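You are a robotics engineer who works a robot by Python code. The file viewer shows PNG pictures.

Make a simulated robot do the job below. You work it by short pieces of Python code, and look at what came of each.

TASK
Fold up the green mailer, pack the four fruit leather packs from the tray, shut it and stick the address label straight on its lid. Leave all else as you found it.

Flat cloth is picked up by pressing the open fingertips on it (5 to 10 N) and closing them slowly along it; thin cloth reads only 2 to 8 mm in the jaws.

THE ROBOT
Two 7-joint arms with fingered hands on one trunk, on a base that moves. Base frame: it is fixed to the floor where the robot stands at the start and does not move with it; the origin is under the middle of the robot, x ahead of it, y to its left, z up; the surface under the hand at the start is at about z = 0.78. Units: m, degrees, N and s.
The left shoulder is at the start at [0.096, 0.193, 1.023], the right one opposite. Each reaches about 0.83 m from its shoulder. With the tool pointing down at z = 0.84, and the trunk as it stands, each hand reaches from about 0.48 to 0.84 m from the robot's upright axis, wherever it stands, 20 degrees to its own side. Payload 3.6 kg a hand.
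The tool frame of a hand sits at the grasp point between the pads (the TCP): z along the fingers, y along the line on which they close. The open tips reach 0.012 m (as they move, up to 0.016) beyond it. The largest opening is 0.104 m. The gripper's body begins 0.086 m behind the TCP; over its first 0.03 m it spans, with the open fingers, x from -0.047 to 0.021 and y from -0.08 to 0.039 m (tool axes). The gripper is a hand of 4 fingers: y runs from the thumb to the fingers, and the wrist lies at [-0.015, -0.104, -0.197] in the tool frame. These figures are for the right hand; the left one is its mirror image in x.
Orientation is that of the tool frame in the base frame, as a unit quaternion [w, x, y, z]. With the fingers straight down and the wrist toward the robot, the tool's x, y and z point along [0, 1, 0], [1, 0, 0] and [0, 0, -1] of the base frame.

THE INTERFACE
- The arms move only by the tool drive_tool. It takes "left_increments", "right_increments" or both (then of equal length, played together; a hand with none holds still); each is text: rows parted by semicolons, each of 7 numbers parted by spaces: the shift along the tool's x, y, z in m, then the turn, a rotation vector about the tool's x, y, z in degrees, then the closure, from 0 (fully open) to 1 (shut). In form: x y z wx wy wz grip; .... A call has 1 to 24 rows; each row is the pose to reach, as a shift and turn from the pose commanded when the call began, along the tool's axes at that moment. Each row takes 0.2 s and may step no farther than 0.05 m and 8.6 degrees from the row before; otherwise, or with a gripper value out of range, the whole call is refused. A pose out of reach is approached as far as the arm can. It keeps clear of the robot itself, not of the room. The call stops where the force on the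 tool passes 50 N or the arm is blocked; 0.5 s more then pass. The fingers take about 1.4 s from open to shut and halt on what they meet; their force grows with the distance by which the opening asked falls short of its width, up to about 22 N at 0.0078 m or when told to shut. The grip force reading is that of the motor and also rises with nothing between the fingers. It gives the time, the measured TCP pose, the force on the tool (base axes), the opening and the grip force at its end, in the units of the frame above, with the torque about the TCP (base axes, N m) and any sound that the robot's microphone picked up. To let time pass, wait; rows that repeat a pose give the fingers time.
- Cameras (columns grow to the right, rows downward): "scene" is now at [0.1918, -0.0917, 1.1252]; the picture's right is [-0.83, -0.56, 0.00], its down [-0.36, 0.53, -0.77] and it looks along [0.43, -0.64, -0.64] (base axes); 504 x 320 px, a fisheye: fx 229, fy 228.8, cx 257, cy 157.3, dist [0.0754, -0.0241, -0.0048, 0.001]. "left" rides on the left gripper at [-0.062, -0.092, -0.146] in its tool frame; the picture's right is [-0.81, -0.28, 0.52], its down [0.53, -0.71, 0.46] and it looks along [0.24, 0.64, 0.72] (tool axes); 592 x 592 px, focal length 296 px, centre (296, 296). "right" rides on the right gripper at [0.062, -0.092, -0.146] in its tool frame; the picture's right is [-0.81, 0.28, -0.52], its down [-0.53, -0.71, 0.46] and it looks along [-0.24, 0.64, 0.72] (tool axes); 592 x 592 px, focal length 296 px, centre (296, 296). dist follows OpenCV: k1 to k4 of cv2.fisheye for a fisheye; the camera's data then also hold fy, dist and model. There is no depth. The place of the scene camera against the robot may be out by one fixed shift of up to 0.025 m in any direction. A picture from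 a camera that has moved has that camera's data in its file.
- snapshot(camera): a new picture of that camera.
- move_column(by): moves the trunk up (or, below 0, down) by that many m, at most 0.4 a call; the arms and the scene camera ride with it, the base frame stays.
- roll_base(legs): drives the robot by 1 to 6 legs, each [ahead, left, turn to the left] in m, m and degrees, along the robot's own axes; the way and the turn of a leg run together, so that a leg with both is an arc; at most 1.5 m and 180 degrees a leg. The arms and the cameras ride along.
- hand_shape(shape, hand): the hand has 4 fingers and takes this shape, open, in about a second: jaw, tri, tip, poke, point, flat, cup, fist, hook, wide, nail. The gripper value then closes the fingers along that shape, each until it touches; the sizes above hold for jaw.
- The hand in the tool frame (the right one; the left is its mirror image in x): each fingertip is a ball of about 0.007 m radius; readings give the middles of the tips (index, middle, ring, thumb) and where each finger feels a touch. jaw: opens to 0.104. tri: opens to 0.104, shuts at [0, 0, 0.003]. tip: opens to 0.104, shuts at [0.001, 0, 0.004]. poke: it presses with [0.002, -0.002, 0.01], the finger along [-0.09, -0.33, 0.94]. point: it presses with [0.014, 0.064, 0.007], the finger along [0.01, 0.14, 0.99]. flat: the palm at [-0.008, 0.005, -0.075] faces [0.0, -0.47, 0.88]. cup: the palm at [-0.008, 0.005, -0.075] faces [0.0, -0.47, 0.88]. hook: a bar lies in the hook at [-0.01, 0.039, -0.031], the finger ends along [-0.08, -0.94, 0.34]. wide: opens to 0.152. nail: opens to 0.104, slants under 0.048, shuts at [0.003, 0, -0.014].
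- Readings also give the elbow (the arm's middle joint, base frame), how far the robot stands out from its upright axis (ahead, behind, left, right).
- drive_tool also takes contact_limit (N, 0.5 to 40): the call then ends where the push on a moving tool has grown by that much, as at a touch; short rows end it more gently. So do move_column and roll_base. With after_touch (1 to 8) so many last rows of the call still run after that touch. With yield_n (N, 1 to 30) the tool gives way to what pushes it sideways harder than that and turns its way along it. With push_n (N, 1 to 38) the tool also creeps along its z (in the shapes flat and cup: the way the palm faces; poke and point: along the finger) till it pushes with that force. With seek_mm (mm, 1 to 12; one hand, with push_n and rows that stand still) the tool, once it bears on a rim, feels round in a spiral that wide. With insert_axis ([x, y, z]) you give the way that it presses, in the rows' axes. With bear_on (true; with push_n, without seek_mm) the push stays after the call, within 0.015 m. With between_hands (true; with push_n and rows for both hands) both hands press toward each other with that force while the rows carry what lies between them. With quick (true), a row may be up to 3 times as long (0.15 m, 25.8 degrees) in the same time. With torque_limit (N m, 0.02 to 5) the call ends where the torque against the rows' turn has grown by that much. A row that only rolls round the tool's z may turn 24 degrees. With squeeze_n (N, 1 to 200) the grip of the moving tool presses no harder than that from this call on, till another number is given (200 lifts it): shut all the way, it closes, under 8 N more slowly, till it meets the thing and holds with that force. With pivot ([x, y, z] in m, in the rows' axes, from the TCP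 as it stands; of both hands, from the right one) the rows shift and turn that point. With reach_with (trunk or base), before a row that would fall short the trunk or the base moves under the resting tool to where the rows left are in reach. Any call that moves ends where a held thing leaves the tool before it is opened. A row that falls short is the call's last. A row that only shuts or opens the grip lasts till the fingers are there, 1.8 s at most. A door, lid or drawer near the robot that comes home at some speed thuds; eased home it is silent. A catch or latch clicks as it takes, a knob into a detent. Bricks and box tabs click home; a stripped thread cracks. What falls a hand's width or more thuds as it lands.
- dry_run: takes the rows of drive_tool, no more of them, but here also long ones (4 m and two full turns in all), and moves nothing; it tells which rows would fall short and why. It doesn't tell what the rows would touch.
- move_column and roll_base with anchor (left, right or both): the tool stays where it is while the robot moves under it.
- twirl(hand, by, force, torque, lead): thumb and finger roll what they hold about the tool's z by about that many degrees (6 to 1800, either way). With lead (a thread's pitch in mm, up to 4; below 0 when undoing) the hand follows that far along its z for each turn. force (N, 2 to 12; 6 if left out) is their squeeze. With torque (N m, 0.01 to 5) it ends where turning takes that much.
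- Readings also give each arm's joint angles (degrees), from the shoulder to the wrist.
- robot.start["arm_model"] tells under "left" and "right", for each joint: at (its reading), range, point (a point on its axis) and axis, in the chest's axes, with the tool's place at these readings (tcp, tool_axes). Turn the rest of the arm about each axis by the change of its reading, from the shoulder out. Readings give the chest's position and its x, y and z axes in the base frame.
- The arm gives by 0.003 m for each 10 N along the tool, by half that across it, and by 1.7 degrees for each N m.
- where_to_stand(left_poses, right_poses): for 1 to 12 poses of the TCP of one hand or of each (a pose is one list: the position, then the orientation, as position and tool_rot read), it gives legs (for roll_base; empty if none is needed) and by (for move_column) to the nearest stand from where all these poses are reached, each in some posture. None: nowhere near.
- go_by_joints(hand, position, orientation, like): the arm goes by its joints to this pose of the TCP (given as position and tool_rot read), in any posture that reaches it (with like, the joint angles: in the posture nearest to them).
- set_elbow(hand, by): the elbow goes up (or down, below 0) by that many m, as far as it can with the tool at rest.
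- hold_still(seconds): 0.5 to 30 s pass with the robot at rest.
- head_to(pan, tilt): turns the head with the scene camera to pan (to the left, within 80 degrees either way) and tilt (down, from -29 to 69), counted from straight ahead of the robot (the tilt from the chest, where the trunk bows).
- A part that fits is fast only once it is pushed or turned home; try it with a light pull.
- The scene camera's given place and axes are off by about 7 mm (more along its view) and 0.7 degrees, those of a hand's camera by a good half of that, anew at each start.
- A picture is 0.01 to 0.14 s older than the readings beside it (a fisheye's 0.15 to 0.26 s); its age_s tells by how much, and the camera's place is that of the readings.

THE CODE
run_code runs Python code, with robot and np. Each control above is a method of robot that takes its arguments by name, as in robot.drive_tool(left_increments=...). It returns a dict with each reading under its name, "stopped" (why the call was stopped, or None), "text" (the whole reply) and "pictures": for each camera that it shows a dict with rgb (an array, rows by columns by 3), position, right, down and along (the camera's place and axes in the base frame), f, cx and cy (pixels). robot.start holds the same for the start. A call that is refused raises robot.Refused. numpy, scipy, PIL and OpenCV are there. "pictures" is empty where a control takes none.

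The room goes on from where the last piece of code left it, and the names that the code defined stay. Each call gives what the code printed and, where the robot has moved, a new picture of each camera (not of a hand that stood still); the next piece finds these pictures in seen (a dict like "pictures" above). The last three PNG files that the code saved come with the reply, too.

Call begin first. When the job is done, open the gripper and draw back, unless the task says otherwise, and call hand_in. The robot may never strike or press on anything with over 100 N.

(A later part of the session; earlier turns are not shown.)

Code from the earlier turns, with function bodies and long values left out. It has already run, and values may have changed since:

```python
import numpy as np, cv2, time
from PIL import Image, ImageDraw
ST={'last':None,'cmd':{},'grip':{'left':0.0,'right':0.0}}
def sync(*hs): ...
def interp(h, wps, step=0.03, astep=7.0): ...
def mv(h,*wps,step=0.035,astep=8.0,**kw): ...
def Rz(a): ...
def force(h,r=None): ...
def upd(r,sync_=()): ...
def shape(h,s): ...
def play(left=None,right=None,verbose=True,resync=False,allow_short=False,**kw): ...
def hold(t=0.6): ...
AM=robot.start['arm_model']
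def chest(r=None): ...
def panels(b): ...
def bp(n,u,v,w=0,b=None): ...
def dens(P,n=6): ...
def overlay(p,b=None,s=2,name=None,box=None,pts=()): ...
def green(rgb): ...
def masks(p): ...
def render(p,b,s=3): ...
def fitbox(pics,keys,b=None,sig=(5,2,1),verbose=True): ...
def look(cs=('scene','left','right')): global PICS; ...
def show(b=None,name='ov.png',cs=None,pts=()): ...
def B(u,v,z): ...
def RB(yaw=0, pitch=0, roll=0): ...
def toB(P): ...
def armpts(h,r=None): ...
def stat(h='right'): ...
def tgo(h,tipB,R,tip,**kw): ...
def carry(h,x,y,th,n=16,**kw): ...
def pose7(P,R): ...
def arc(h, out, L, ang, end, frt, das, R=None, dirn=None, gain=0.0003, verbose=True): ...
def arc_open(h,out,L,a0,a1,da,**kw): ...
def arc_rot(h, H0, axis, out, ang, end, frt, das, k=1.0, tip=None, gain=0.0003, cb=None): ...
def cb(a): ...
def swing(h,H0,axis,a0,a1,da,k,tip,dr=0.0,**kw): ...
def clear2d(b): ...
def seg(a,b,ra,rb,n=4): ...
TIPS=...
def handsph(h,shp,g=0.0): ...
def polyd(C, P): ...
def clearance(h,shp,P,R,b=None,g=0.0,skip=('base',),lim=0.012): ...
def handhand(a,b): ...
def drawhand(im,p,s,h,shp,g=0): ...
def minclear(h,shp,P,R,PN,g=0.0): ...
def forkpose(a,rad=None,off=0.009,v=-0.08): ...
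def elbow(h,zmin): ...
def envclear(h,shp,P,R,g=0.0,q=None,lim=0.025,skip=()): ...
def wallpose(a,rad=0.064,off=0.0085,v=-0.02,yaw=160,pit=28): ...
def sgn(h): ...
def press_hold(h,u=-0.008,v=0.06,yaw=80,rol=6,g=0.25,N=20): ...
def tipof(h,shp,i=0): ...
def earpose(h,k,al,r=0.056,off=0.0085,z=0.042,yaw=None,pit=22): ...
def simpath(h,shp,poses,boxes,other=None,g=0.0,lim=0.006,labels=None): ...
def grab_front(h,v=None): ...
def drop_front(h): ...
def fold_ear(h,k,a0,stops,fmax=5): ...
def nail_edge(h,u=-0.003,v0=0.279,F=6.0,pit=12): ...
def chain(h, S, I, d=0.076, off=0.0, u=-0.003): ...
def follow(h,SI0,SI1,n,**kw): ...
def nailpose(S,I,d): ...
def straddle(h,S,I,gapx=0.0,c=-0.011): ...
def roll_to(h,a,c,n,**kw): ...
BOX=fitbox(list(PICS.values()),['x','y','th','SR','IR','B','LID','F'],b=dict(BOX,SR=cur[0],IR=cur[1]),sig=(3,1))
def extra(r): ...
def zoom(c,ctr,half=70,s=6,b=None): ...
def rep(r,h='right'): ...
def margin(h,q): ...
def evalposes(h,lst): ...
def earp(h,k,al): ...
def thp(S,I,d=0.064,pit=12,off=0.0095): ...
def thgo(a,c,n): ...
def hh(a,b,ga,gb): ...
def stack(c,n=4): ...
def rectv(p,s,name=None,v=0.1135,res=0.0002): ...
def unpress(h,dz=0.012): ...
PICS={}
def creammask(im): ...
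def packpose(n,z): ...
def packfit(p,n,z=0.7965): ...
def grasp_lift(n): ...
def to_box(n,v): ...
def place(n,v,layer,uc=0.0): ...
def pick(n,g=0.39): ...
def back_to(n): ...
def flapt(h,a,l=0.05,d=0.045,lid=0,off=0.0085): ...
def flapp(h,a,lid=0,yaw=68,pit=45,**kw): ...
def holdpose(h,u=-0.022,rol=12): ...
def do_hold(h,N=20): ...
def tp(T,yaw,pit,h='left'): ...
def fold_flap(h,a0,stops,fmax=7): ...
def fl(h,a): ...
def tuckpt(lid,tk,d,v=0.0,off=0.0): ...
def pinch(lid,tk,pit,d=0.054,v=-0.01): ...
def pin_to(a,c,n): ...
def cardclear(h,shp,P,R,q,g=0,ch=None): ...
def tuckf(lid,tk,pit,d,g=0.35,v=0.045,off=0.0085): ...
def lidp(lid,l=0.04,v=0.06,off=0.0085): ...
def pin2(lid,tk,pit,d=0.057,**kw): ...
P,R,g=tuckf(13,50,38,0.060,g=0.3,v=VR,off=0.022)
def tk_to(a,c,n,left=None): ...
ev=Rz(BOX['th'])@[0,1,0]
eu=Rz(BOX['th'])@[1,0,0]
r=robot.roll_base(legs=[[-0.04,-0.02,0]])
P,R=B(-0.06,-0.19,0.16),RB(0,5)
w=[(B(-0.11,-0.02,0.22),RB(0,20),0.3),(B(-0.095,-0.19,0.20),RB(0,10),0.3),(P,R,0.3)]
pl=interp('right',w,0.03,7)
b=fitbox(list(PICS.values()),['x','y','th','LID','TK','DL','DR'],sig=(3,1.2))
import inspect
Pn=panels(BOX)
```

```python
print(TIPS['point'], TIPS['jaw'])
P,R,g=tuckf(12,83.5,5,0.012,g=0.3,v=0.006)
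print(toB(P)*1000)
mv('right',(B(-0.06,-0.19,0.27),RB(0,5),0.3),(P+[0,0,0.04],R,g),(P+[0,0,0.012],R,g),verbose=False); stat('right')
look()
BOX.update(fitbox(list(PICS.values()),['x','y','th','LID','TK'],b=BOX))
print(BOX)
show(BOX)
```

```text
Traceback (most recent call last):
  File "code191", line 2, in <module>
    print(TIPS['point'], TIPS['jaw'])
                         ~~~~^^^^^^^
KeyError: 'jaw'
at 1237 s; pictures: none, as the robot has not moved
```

```python
print(TIPS)
P,R,g=tuckf(12,83.5,5,0.012,g=0.3,v=0.006)
print(toB(P)*1000)
mv('right',(B(-0.06,-0.19,0.27),RB(0,5),0.3),(P+[0,0,0.04],R,g),(P+[0,0,0.012],R,g),verbose=False); stat('right')
look()
bb=fitbox(list(PICS.values()),['x','y','th','LID','TK'],b=BOX)
print(bb)
show(BOX)
```

```text
{'poke': [[0.0022, 0.0015, 0.0035], [-0.0086, -0.004, -0.0472], [-0.0249, -0.0063, -0.0562], [0.0057, -0.0027, -0.0412]], 'point': [[0.0145, 0.0613, 0.0004], [-0.0095, -0.0074, -0.058], [-0.0255, -0.0095, -0.0617], [0.0173, 0.0308, -0.0274]], 'nail': [[-0.0005, 0.0327, -0.0114], [-0.0088, -0.0029, -0.0473], [-0.0248, -0.0072, -0.055], [0.0001, -0.0341, -0.012]]}
[ -8.9861   6.     232.037 ]
tips [[34.4, 10.5, 244.5], [-53.1, 5.0, 237.5]] F [-0.1  0.4 -0.3] touch None 
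fit {'x': 0.6903, 'y': -0.1763, 'th': 20.2, 'LID': 13.3, 'TK': 79.5} cost 3098.3
{'x': 0.6902724799743599, 'y': -0.17626021349287646, 'th': 20.207119392841086, 'F': 90, 'B': 90, 'LID': 13.268452951327664, 'TK': 79.47464800767023, 'FL': 90, 'FR': 90, 'BL': 90, 'BR': 90, 'SL': 90, 'SR': 90, 'IL': 180, 'IR': 180, 'DL': 84.46937558518871, 'DR': 84.52619061434486, 'z': 0, 'rx': 0.0, 'ry': 0}
at 1239 s; pictures: scene, right, ov.png
```

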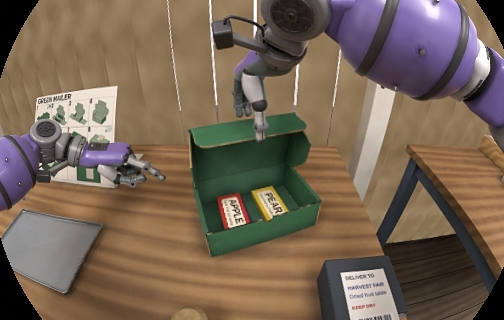

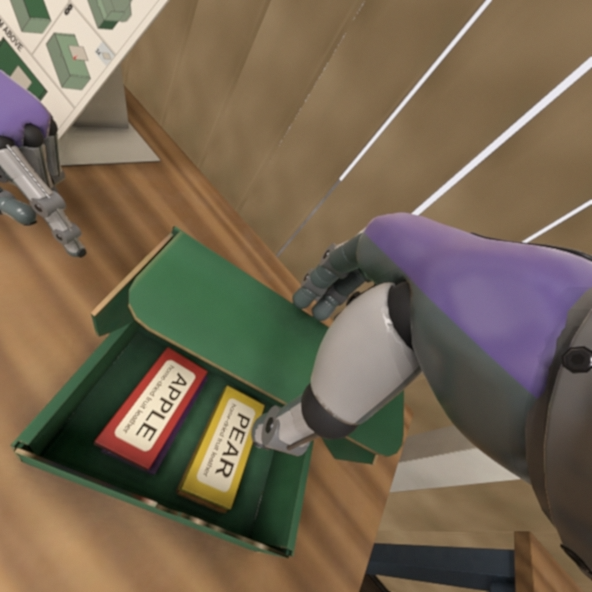

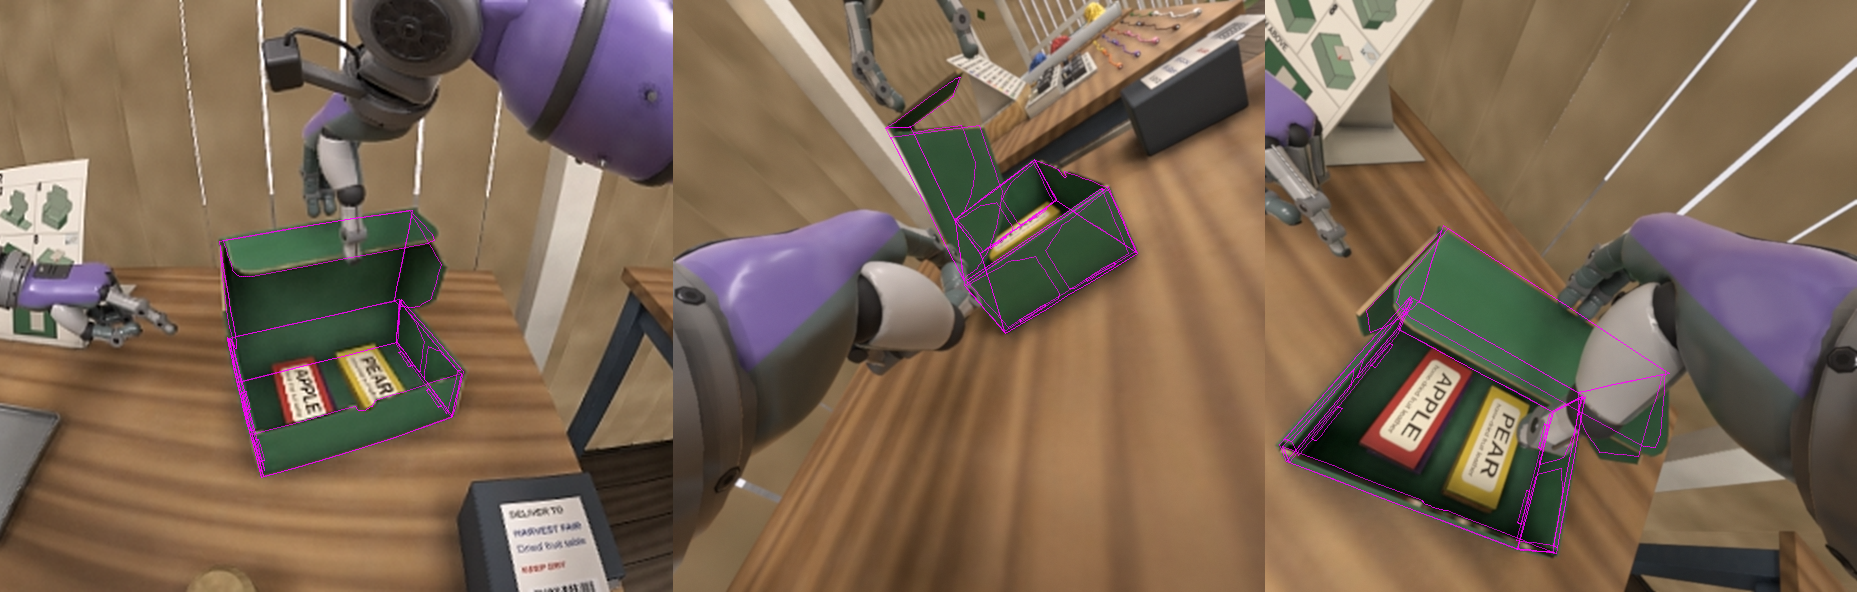

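```python
BOX.update(x=0.6904,y=-0.176,th=20.4)
def pa(lid,tk=83,pit=5,d=0.013,v=0.006,**kw):
    r=mv('right',tuckf(lid,tk,pit,d,g=0.3,v=v),step=0.004,verbose=False,**kw)
    F=Rz(-BOX['th'])@force('right'); print(lid,'Fbox',F.round(1),end=' '); rep(r); return F
for a in (13,16,19,22,25,28):
    F=pa(a)
    if np.linalg.norm(F)>11: break
look(); bb=fitbox(list(PICS.values()),['x','y','th','LID','TK'],b=dict(BOX,LID=a)); show(bb)
```

```text
13 Fbox [-0.4  0.2  4.1] gap 0.0719 gf 0.0 {} tips [[30.8, 11.9, 234.6], [-56.6, 6.7, 226.7]] F [-0.4  0.2  4.1] touch [None, [32.0, -3.0, 225.8], None, None] 
16 Fbox [-0.8  2.8  3.8] gap 0.0727 gf 0.1 {} tips [[24.3, 12.8, 230.5], [-63.1, 7.2, 222.6]] F [-0.8  2.8  3.8] touch [None, [26.4, -1.1, 222.7], None, None] 
19 Fbox [-0.4  0.8  5.7] gap 0.0726 gf 0.0 {} tips [[15.3, 11.4, 229.2], [-72.1, 6.2, 221.3]] F [-0.4  0.8  5.7] touch [None, [17.4, -4.3, 221.2], None, None] 
22 Fbox [-1.9  0.3  5.2] gap 0.0724 gf 0.0 {} tips [[8.4, 11.7, 225.5], [-79.0, 6.6, 217.6]] F [-1.9  0.3  5.2] touch [None, [9.7, -2.0, 218.1], None, None] 
25 Fbox [-0.2 -0.5  7. ] gap 0.0759 gf 0.1 {} tips [[3.5, 13.3, 223.0], [-85.3, 7.2, 214.9]] F [-0.2 -0.5  7. ] touch [[9.0, 17.3, 216.6], [6.3, -1.8, 215.4], None, None] 
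28 Fbox [-0.1  0.4  4.2] gap 0.0723 gf 0.0 {} tips [[-7.5, 12.8, 217.6], [-92.3, 6.9, 209.4]] F [-0.1  0.4  4.2] touch [[-4.6, 17.0, 209.9], [-2.8, -0.5, 210.4], None, None] 
fit {'x': 0.6908, 'y': -0.1763, 'th': 20.3, 'LID': 25.2, 'TK': 89.7} cost 2116.3
at 1246 s; pictures: scene, right, ov.png
```

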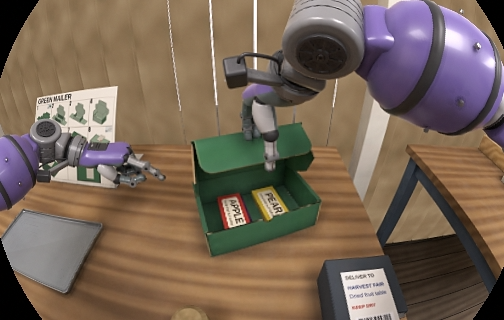

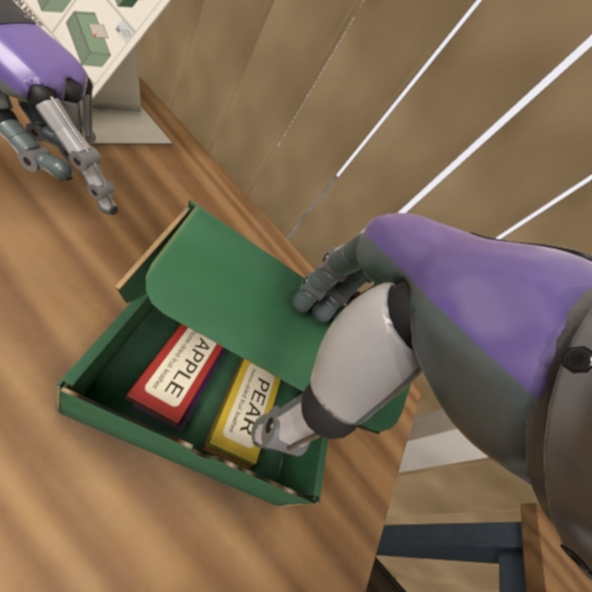

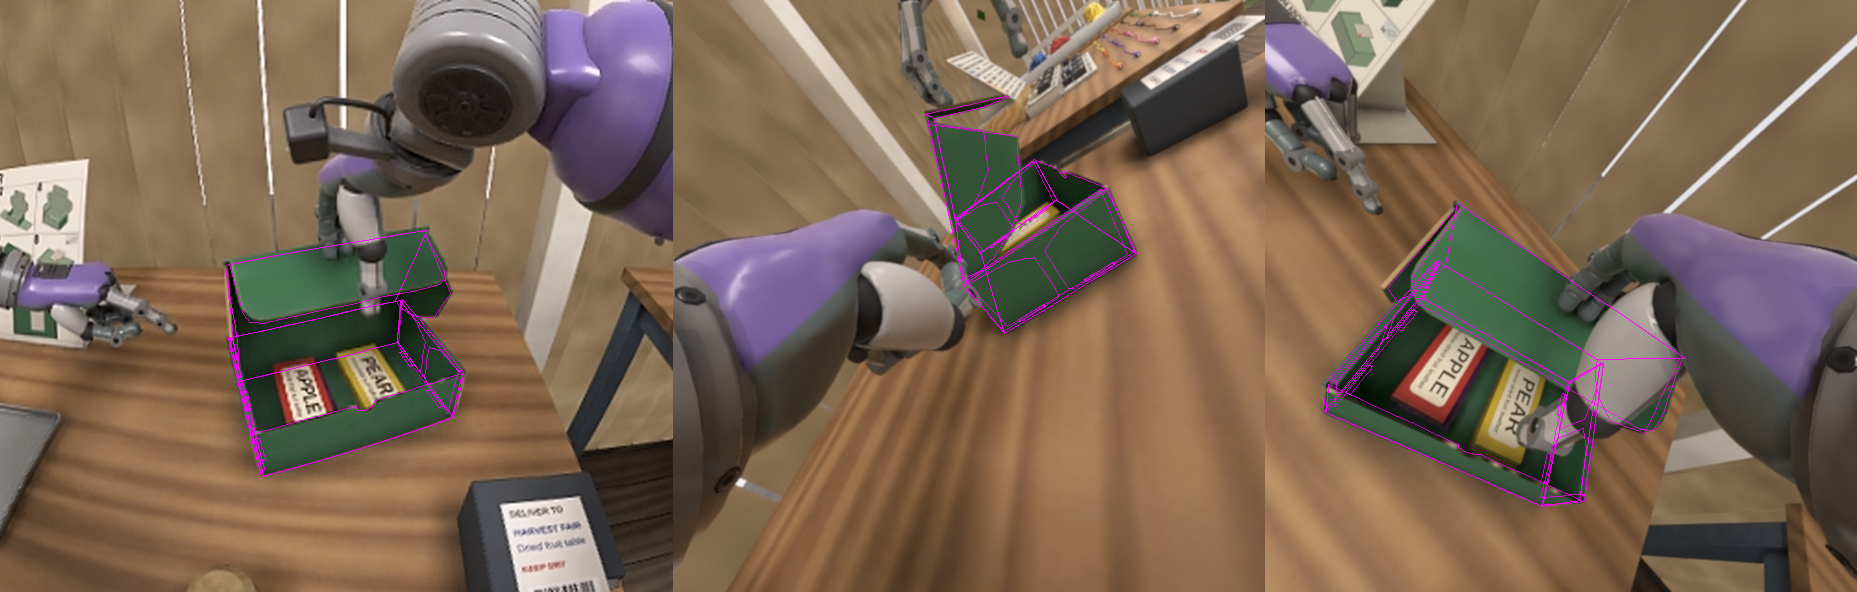

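```python
for a in (31,34,37,40):
    F=pa(a)
    if np.linalg.norm(F)>10: break
look(); bb=fitbox(list(PICS.values()),['x','y','th','LID','TK','DL','DR'],b=dict(BOX,LID=a-3,TK=88)); show(bb)
Image.fromarray(np.hstack([zoom('scene',B(0.03,-0.11,0.09),50,6),zoom('scene',B(0.03,0.11,0.09),50,6),zoom('left',B(0.03,0.11,0.09),100,3)])).save('z.png')
```

```text
31 Fbox [ 0.2 -1.2  2.8] gap 0.0743 gf 0.0 {} tips [[-11.3, 13.6, 211.4], [-99.6, 6.9, 203.2]] F [ 0.2 -1.2  2.8] touch [[-6.0, 17.4, 205.3], None, None, None] 
34 Fbox [-0.3 -0.4  2.6] gap 0.0729 gf 0.0 {} tips [[-19.1, 11.7, 205.6], [-106.4, 6.0, 197.7]] F [-0.3 -0.4  2.6] touch [[-14.9, 16.6, 198.7], None, None, None] 
37 Fbox [0.  0.  1.2] gap 0.075 gf 0.0 {} tips [[-26.7, 12.3, 198.5], [-114.3, 6.4, 191.1]] F [0.  0.  1.2] touch [[-21.8, 16.1, 191.3], None, None, None] 
40 Fbox [-0.3  0.1  1.5] gap 0.0726 gf 0.1 {} tips [[-33.2, 14.0, 193.9], [-120.4, 7.2, 186.7]] F [-0.3  0.1  1.5] touch [[-29.5, 18.6, 187.1], None, None, None] 
fit {'x': 0.691, 'y': -0.1751, 'th': 20.5, 'LID': 24.5, 'TK': 101.6, 'DL': 85.0, 'DR': 84.3} cost 2047.8
at 1250 s; pictures: scene, right, ov.png, z.png
```

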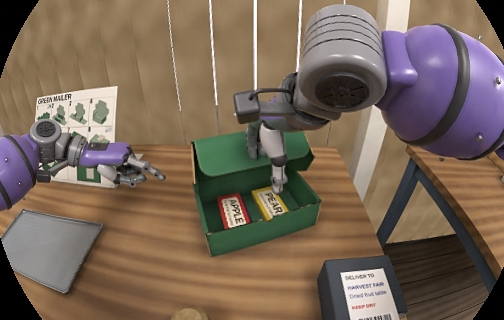

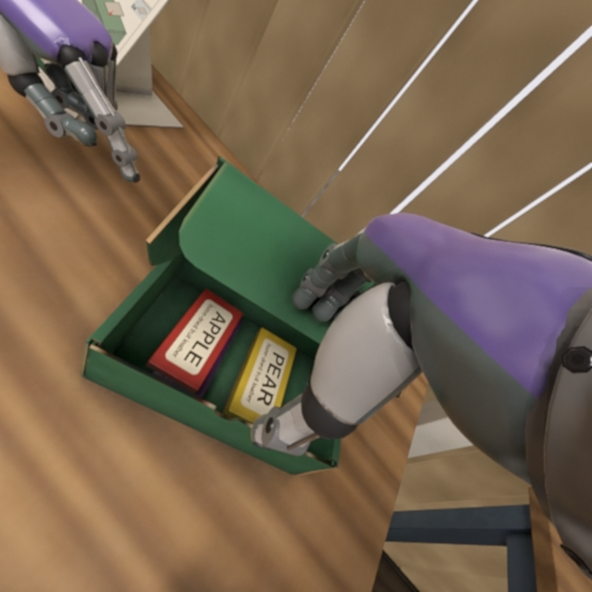

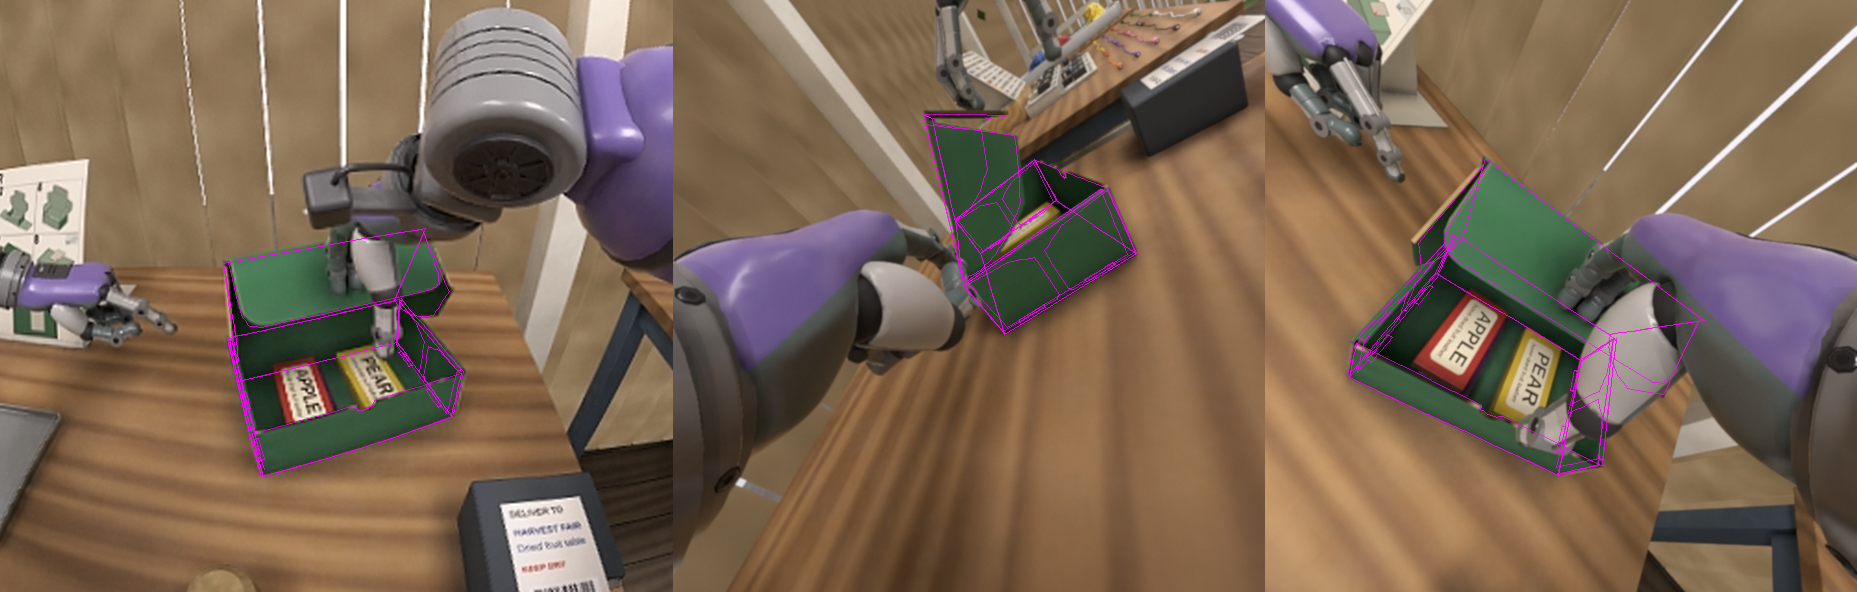

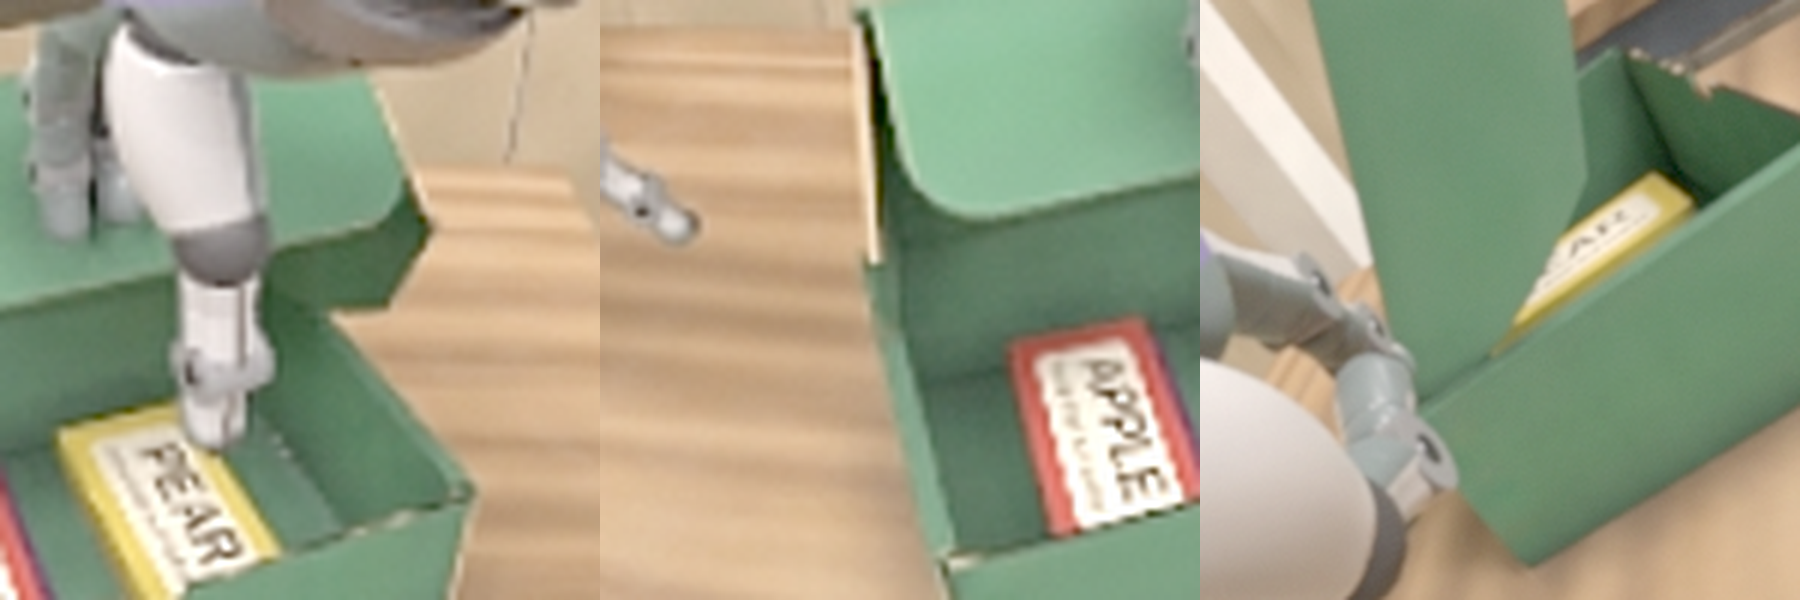

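```python
sync('right'); P,R=ST['cmd']['right']
mv('right',(P+[0,0,0.03],R,0.3),step=0.008,verbose=False)
mv('right',(P+[0,0,0.085],R,0.3),verbose=False); stat('right')
look(); bb=fitbox(list(PICS.values()),['x','y','th','LID','TK','DL','DR'],b=dict(BOX,LID=13,TK=83)); show(bb)
```

```text
tips [[-32.5, 13.4, 278.4], [-119.3, 7.3, 272.3]] F [ 0.2 -0.6  0.8] touch None 
fit {'x': 0.691, 'y': -0.1761, 'th': 20.5, 'LID': 14.2, 'TK': 80.8, 'DL': 85.5, 'DR': 81.8} cost 2102.4
at 1252 s; pictures: scene, right, ov.png
```

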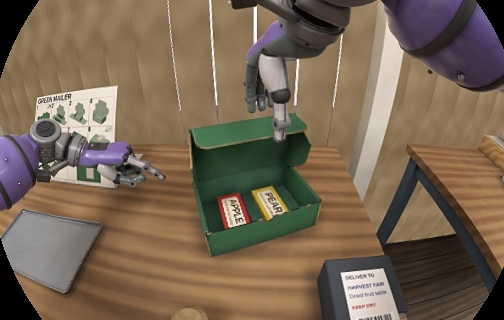

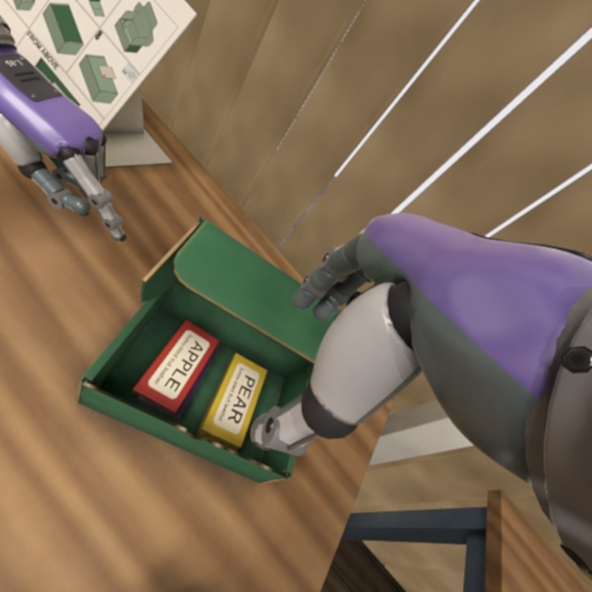

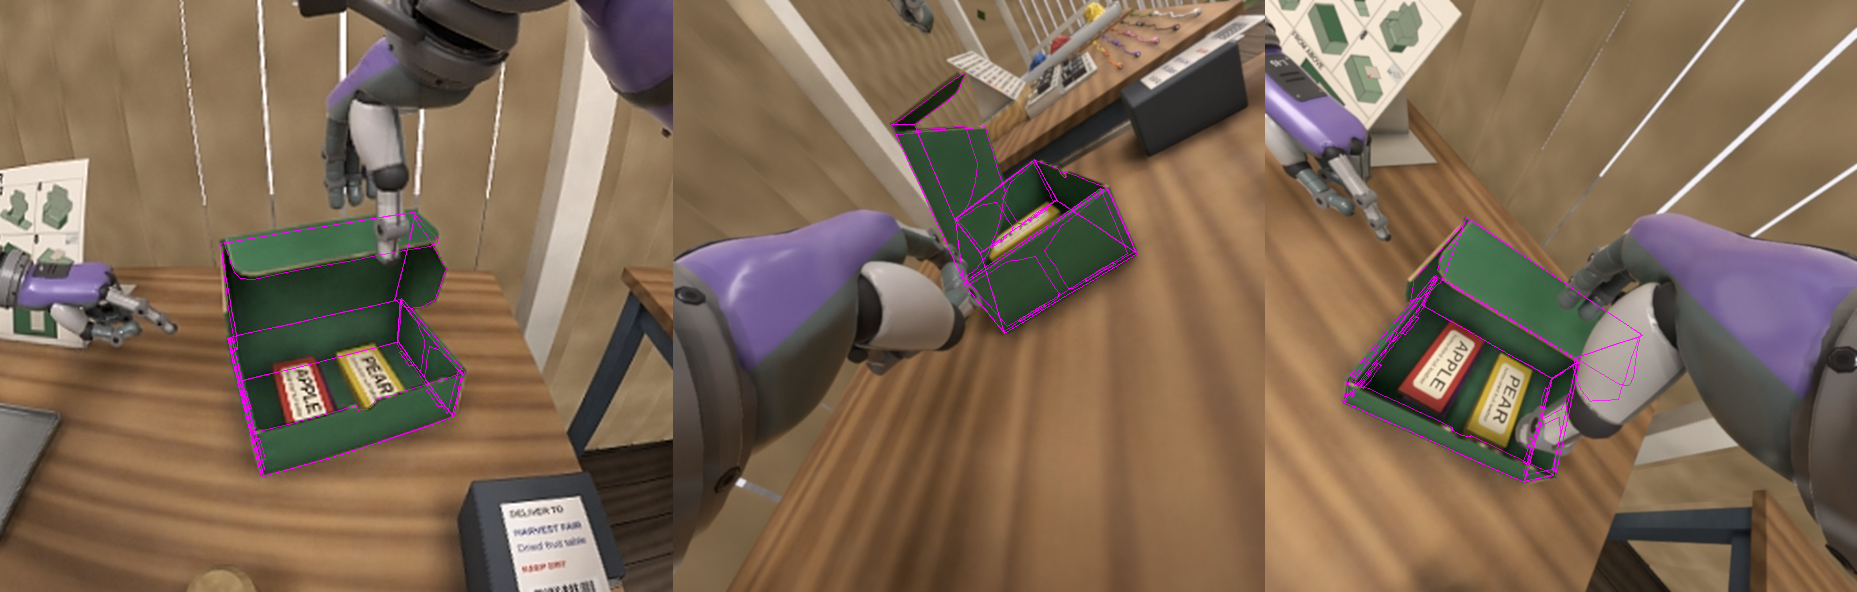

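```python
BOX.update(x=0.6908,y=-0.1761,th=20.45,LID=14,TK=82,DL=85,DR=83)
def fp2(h,a,lid=14,l=0.075,d=0.05,yaw=None,pit=38):
    yaw=YW[h] if yaw is None else yaw
    return flapp(h,a,lid,yaw,pit=pit,l=l,d=d)+(0,)
YW={'left':78,'right':50}
for h in ('left','right'):
  for yaw in ((70,85) if h=='left' else (40,50,60)):
    print(h,yaw)
    A=[(60,14),(85,14),(125,14),(100,14),(100,30),(100,40)]
    simpath(h,'point',[fp2(h,a,lid,yaw=yaw)[:2] for a,lid in A],[dict(BOX,DL=max(a,85),DR=max(a,85),LID=lid) for a,lid in A],labels=A)
print(AM['right']['range'])
```

```text
left 70
(60, 14) [89, 74, -68, 106, 148, -19, -74] 0.0 {} {} 
(85, 14) [92, 73, -73, 108, 144, -15, -70] 0.0 {'DL': (2, [-14, 61, 0])} {} 
(125, 14) [101, 68, -82, 107, 139, -11, -63] 0.0 {'DL': (1, [-14, 61, 0])} {} 
(100, 14) [96, 71, -77, 109, 142, -13, -68] 0.0 {'DL': (2, [-14, 61, 0])} {} 
(100, 30) [89, 71, -74, 110, 144, -11, -72] 0.0 {'DL': (1, [-14, 61, 0])} {} 
(100, 40) [84, 71, -70, 110, 146, -10, -76] 0.0 {'DL': (2, [-14, 61, 0])} {} 
left 85
(60, 14) [91, 65, -65, 87, 151, -45, -82] 0.0 {} {} 
(85, 14) [91, 64, -66, 91, 150, -41, -81] 0.0 {'DL': (2, [-14, 61, 0])} {} 
(125, 14) [94, 60, -68, 90, 147, -38, -77] 0.0 {'DL': (1, [-14, 61, 0])} {} 
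(100, 14) [92, 63, -67, 91, 149, -39, -79] 0.0 {'DL': (2, [-14, 61, 0])} {} 
(100, 30) [88, 64, -66, 94, 150, -37, -83] 0.0 {'DL': (1, [-14, 61, 0])} {} 
(100, 40) [86, 64, -66, 94, 151, -36, -85] 0.0 {'DL': (2, [-14, 61, 0])} {} 
right 40
(60, 14) [82, 35, -26, 67, 107, -61, -64] 0.0 {} {} 
(85, 14) [78, 36, -27, 74, 106, -57, -60] 0.0 {'DR': (1, [14, 61, 0])} {} 
(125, 14) [77, 35, -29, 80, 102, -53, -54] 0.0 {'DR': (2, [14, 61, 0])} {} 
(100, 14) [77, 36, -27, 77, 105, -56, -58] 0.0 {'DR': (1, [14, 61, 0])} {} 
(100, 30) [73, 37, -26, 80, 105, -55, -60] 0.0 {'DR': (1, [14, 61, 0])} {} 
(100, 40) [71, 37, -25, 80, 106, -54, -62] 0.0 {'DR': (1, [14, 61, 0])} {} 
right 50
(60, 14) [93, 29, -29, 46, 112, -75, -77] 0.0 {} {} 
(85, 14) [88, 31, -28, 56, 111, -72, -73] 0.0 {'DR': (1, [14, 61, 0])} {} 
(125, 14) [85, 30, -29, 64, 110, -67, -68] 0.0 {'DR': (2, [14, 61, 0])} {} 
(100, 14) [86, 31, -29, 60, 111, -70, -71] 0.0 {'DR': (1, [14, 61, 0])} {} 
(100, 30) [82, 33, -28, 63, 112, -69, -72] 0.0 {'DR': (1, [14, 61, 0])} {} 
(100, 40) [80, 33, -27, 64, 112, -68, -74] 0.0 {'DR': (1, [14, 61, 0])} {} 
right 60
(60, 14) [109, 19, -35, 12, 113, -90, -96] 0.007 {} {} 
(85, 14) [104, 22, -34, 22, 114, -88, -91] 0.0 {'DR': (1, [14, 61, 0])} {} 
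(125, 14) [96, 24, -34, 41, 115, -81, -82] 0.0 {'DR': (2, [14, 61, 0])} {} 
(100, 14) [99, 24, -34, 34, 115, -85, -86] 0.0 {'DR': (1, [14, 61, 0])} {} 
(100, 30) [94, 26, -33, 40, 116, -83, -85] 0.0 {'DR': (1, [14, 61, 0])} {} 
(100, 40) [92, 27, -33, 40, 116, -83, -87] 0.0 {'DR': (1, [14, 61, 0])} {} 
[[-66.0, 170.0], [-23.0, 147.0], [-147.0, 147.0], [2.0, 144.0], [-164.0, 164.0], [-115.0, 115.0], [-172.0, 172.0]]
at 1252 s; pictures: none, as the robot has not moved
```

```python
YW={'left':76,'right':43}
ev=Rz(BOX['th'])@[0,1,0]; eu=Rz(BOX['th'])@[1,0,0]
mv('right',(B(-0.06,-0.15,0.29),RB(15,10),0.3),verbose=False)
shape('right','point')
PR,RR,_=fp2('right',83); PL,RL,_=fp2('left',85)
mv('right',(PR-0.05*ev+[0,0,0.10],RR,0),(PR-0.03*ev,RR,0),(PR-0.012*ev,RR,0),verbose=False); stat('right')
mv('left',(PL+0.03*ev,RL,0),(PL+0.012*ev,RL,0),verbose=False); stat('left')
look(); bb=fitbox(list(PICS.values()),['x','y','th','LID','TK','DL','DR'],b=BOX); show(bb)
```

```text
tips [[13.4, -135.0, 138.6], [-20.5, -161.7, 139.9]] F [0.9 0.3 0.6] touch None 
tips [[15.3, 133.6, 140.8], [1.1, 172.4, 141.5]] F [1.  0.6 0.2] touch None 
fit {'x': 0.6899, 'y': -0.1766, 'th': 21.0, 'LID': 14.0, 'TK': 78.9, 'DL': 82.1, 'DR': 81.9} cost 1576.2
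at 1259 s; pictures: scene, right, left, ov.png
```

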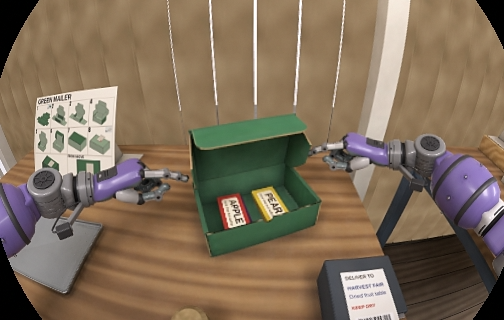

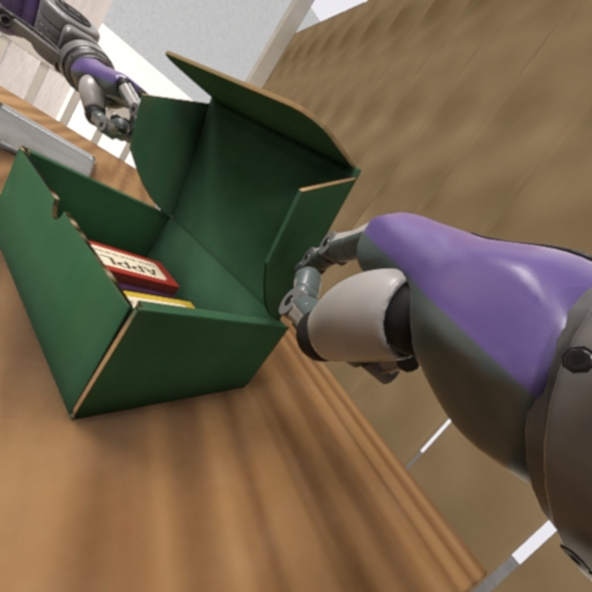

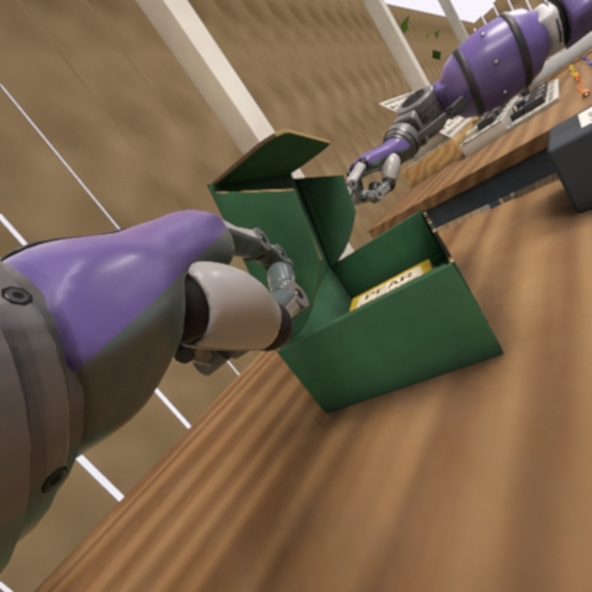

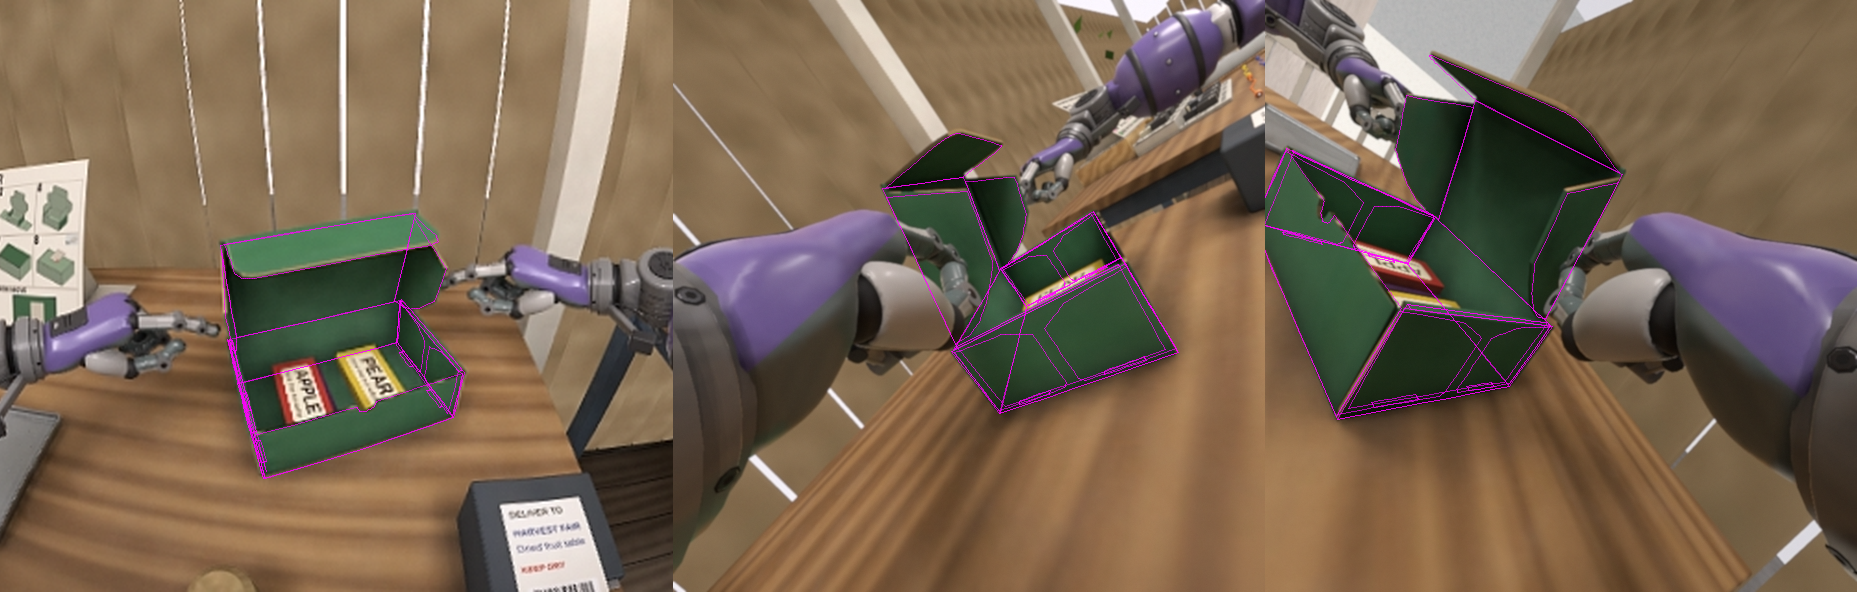

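```python
BOX.update(x=0.6904,y=-0.1763,th=20.7)
def both(a0,a1,lid0=14,lid1=14,n=None,**kw):
    n=n or int(max(abs(a1-a0)/5,abs(lid1-lid0)/3))+1
    A=np.linspace(a0,a1,n+1)[1:]; Ls=np.linspace(lid0,lid1,n+1)[1:]
    r=play(left=[fp2('left',a,l_,**kw) for a,l_ in zip(A,Ls)],right=[fp2('right',a,l_,**kw) for a,l_ in zip(A,Ls)],verbose=False)
    print(a1,lid1); stat('left'); stat('right'); return r
both(70,85); both(85,100); both(100,112)
look(); bb=fitbox(list(PICS.values()),['x','y','th','LID','TK','DL','DR'],b=dict(BOX,DL=110,DR=110)); show(bb)
```

```text
85 14
tips [[15.9, 121.4, 141.0], [1.4, 160.2, 141.7]] F [0.3 0.2 0.5] touch [[13.1, 113.6, 138.9], None, None, None] 
tips [[13.6, -122.6, 138.8], [-20.1, -149.5, 140.2]] F [-0.5  0.1  0.2] touch [[15.2, -113.6, 138.3], None, None, None] 
100 14
tips [[13.3, 107.4, 139.8], [-0.7, 146.2, 141.8]] F [ 0.2 -0.3 -0.3] touch [[19.7, 101.3, 138.9], None, None, None] 
tips [[11.7, -109.7, 137.7], [-21.6, -136.1, 140.1]] F [ 0.5 -0.7  0.5] touch [[14.9, -101.7, 136.2], None, None, None] 
112 14
tips [[14.1, 97.9, 138.5], [0.1, 136.7, 140.5]] F [-0.4  1.3 -0.3] touch [[20.1, 92.0, 139.2], None, None, None] 
tips [[13.3, -100.2, 138.1], [-20.1, -126.6, 140.4]] F [0.8 0.  0.2] touch [[15.0, -91.9, 136.9], None, None, None] 
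fit {'x': 0.6905, 'y': -0.1759, 'th': 20.7, 'LID': 14.0, 'TK': 80.4, 'DL': 112.3, 'DR': 110.3} cost 2193.9
at 1262 s; pictures: scene, right, left, ov.png
```

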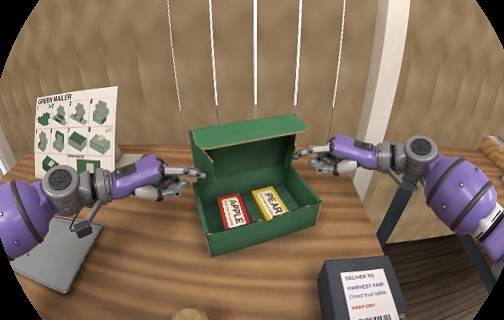

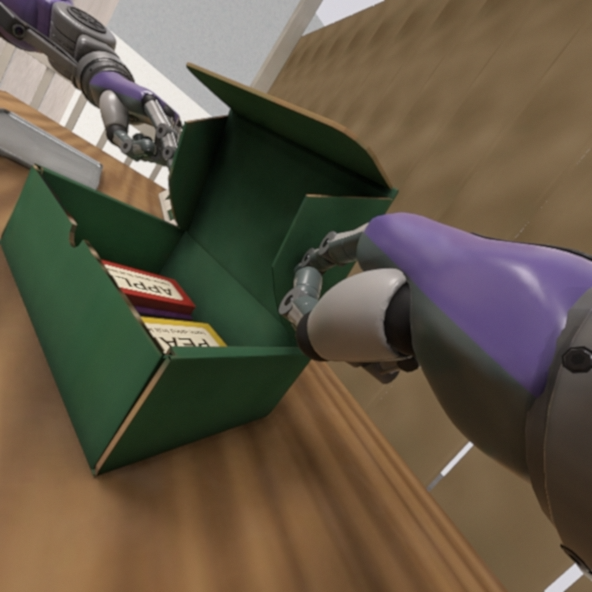

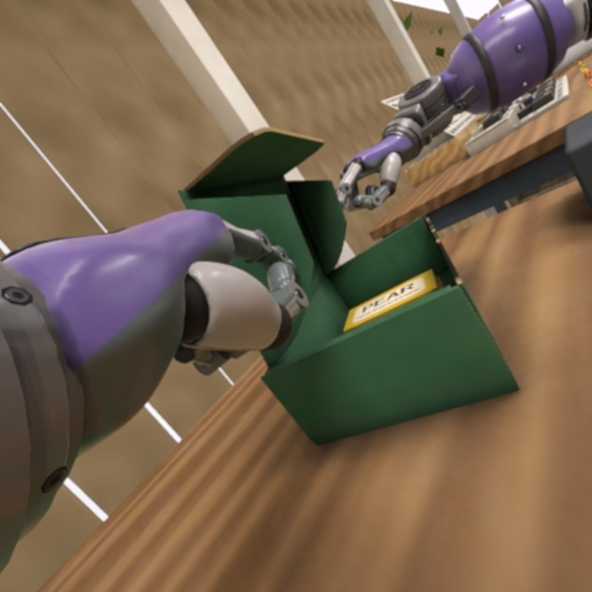

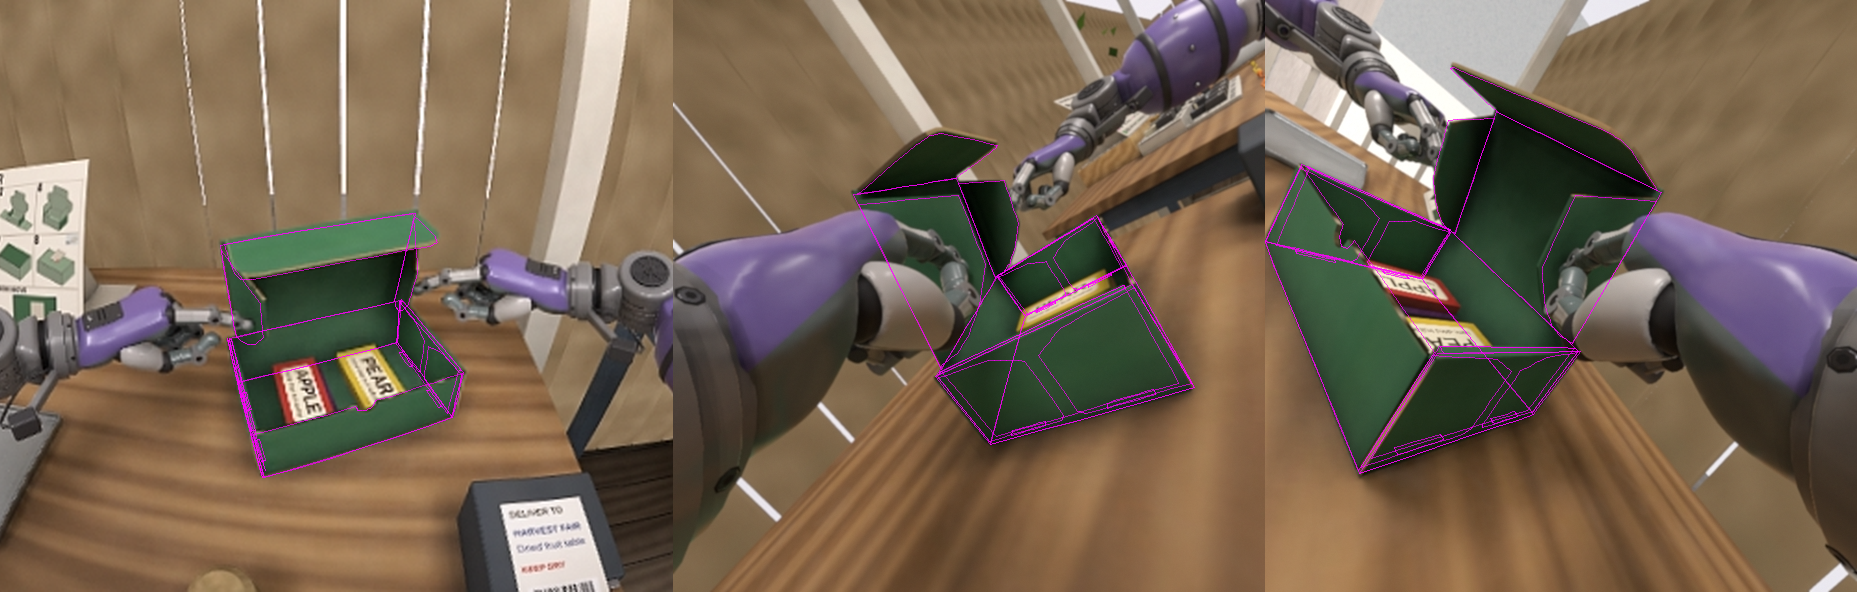

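```python
both(112,116,14,22); both(116,116,22,32)
look(); bb=fitbox(list(PICS.values()),['x','y','th','LID','TK','DL','DR'],b=dict(BOX,DL=115,DR=115,LID=30)); show(bb)
```

```text
116 22
tips [[8.2, 94.6, 131.0], [-7.0, 133.3, 132.4]] F [-0.1  0.5  0.5] touch [[13.4, 88.6, 131.0], None, None, None] 
tips [[6.0, -95.3, 129.5], [-28.5, -122.2, 130.1]] F [-0.1 -1.2  0.1] touch [[6.6, -87.7, 128.4], None, None, None] 
116 32
tips [[0.2, 95.9, 116.0], [-13.8, 132.8, 118.6]] F [-0.8  0.4 -0.3] touch [[1.1, 99.9, 130.4], None, None, None] 
tips [[-0.8, -95.5, 117.6], [-35.2, -122.5, 118.3]] F [ 0.4 -1.  -0.1] touch None 
fit {'x': 0.6911, 'y': -0.177, 'th': 20.5, 'LID': 10.6, 'TK': 79.9, 'DL': 94.8, 'DR': 84.5} cost 2059.7
at 1264 s; pictures: scene, right, left, ov.png
```

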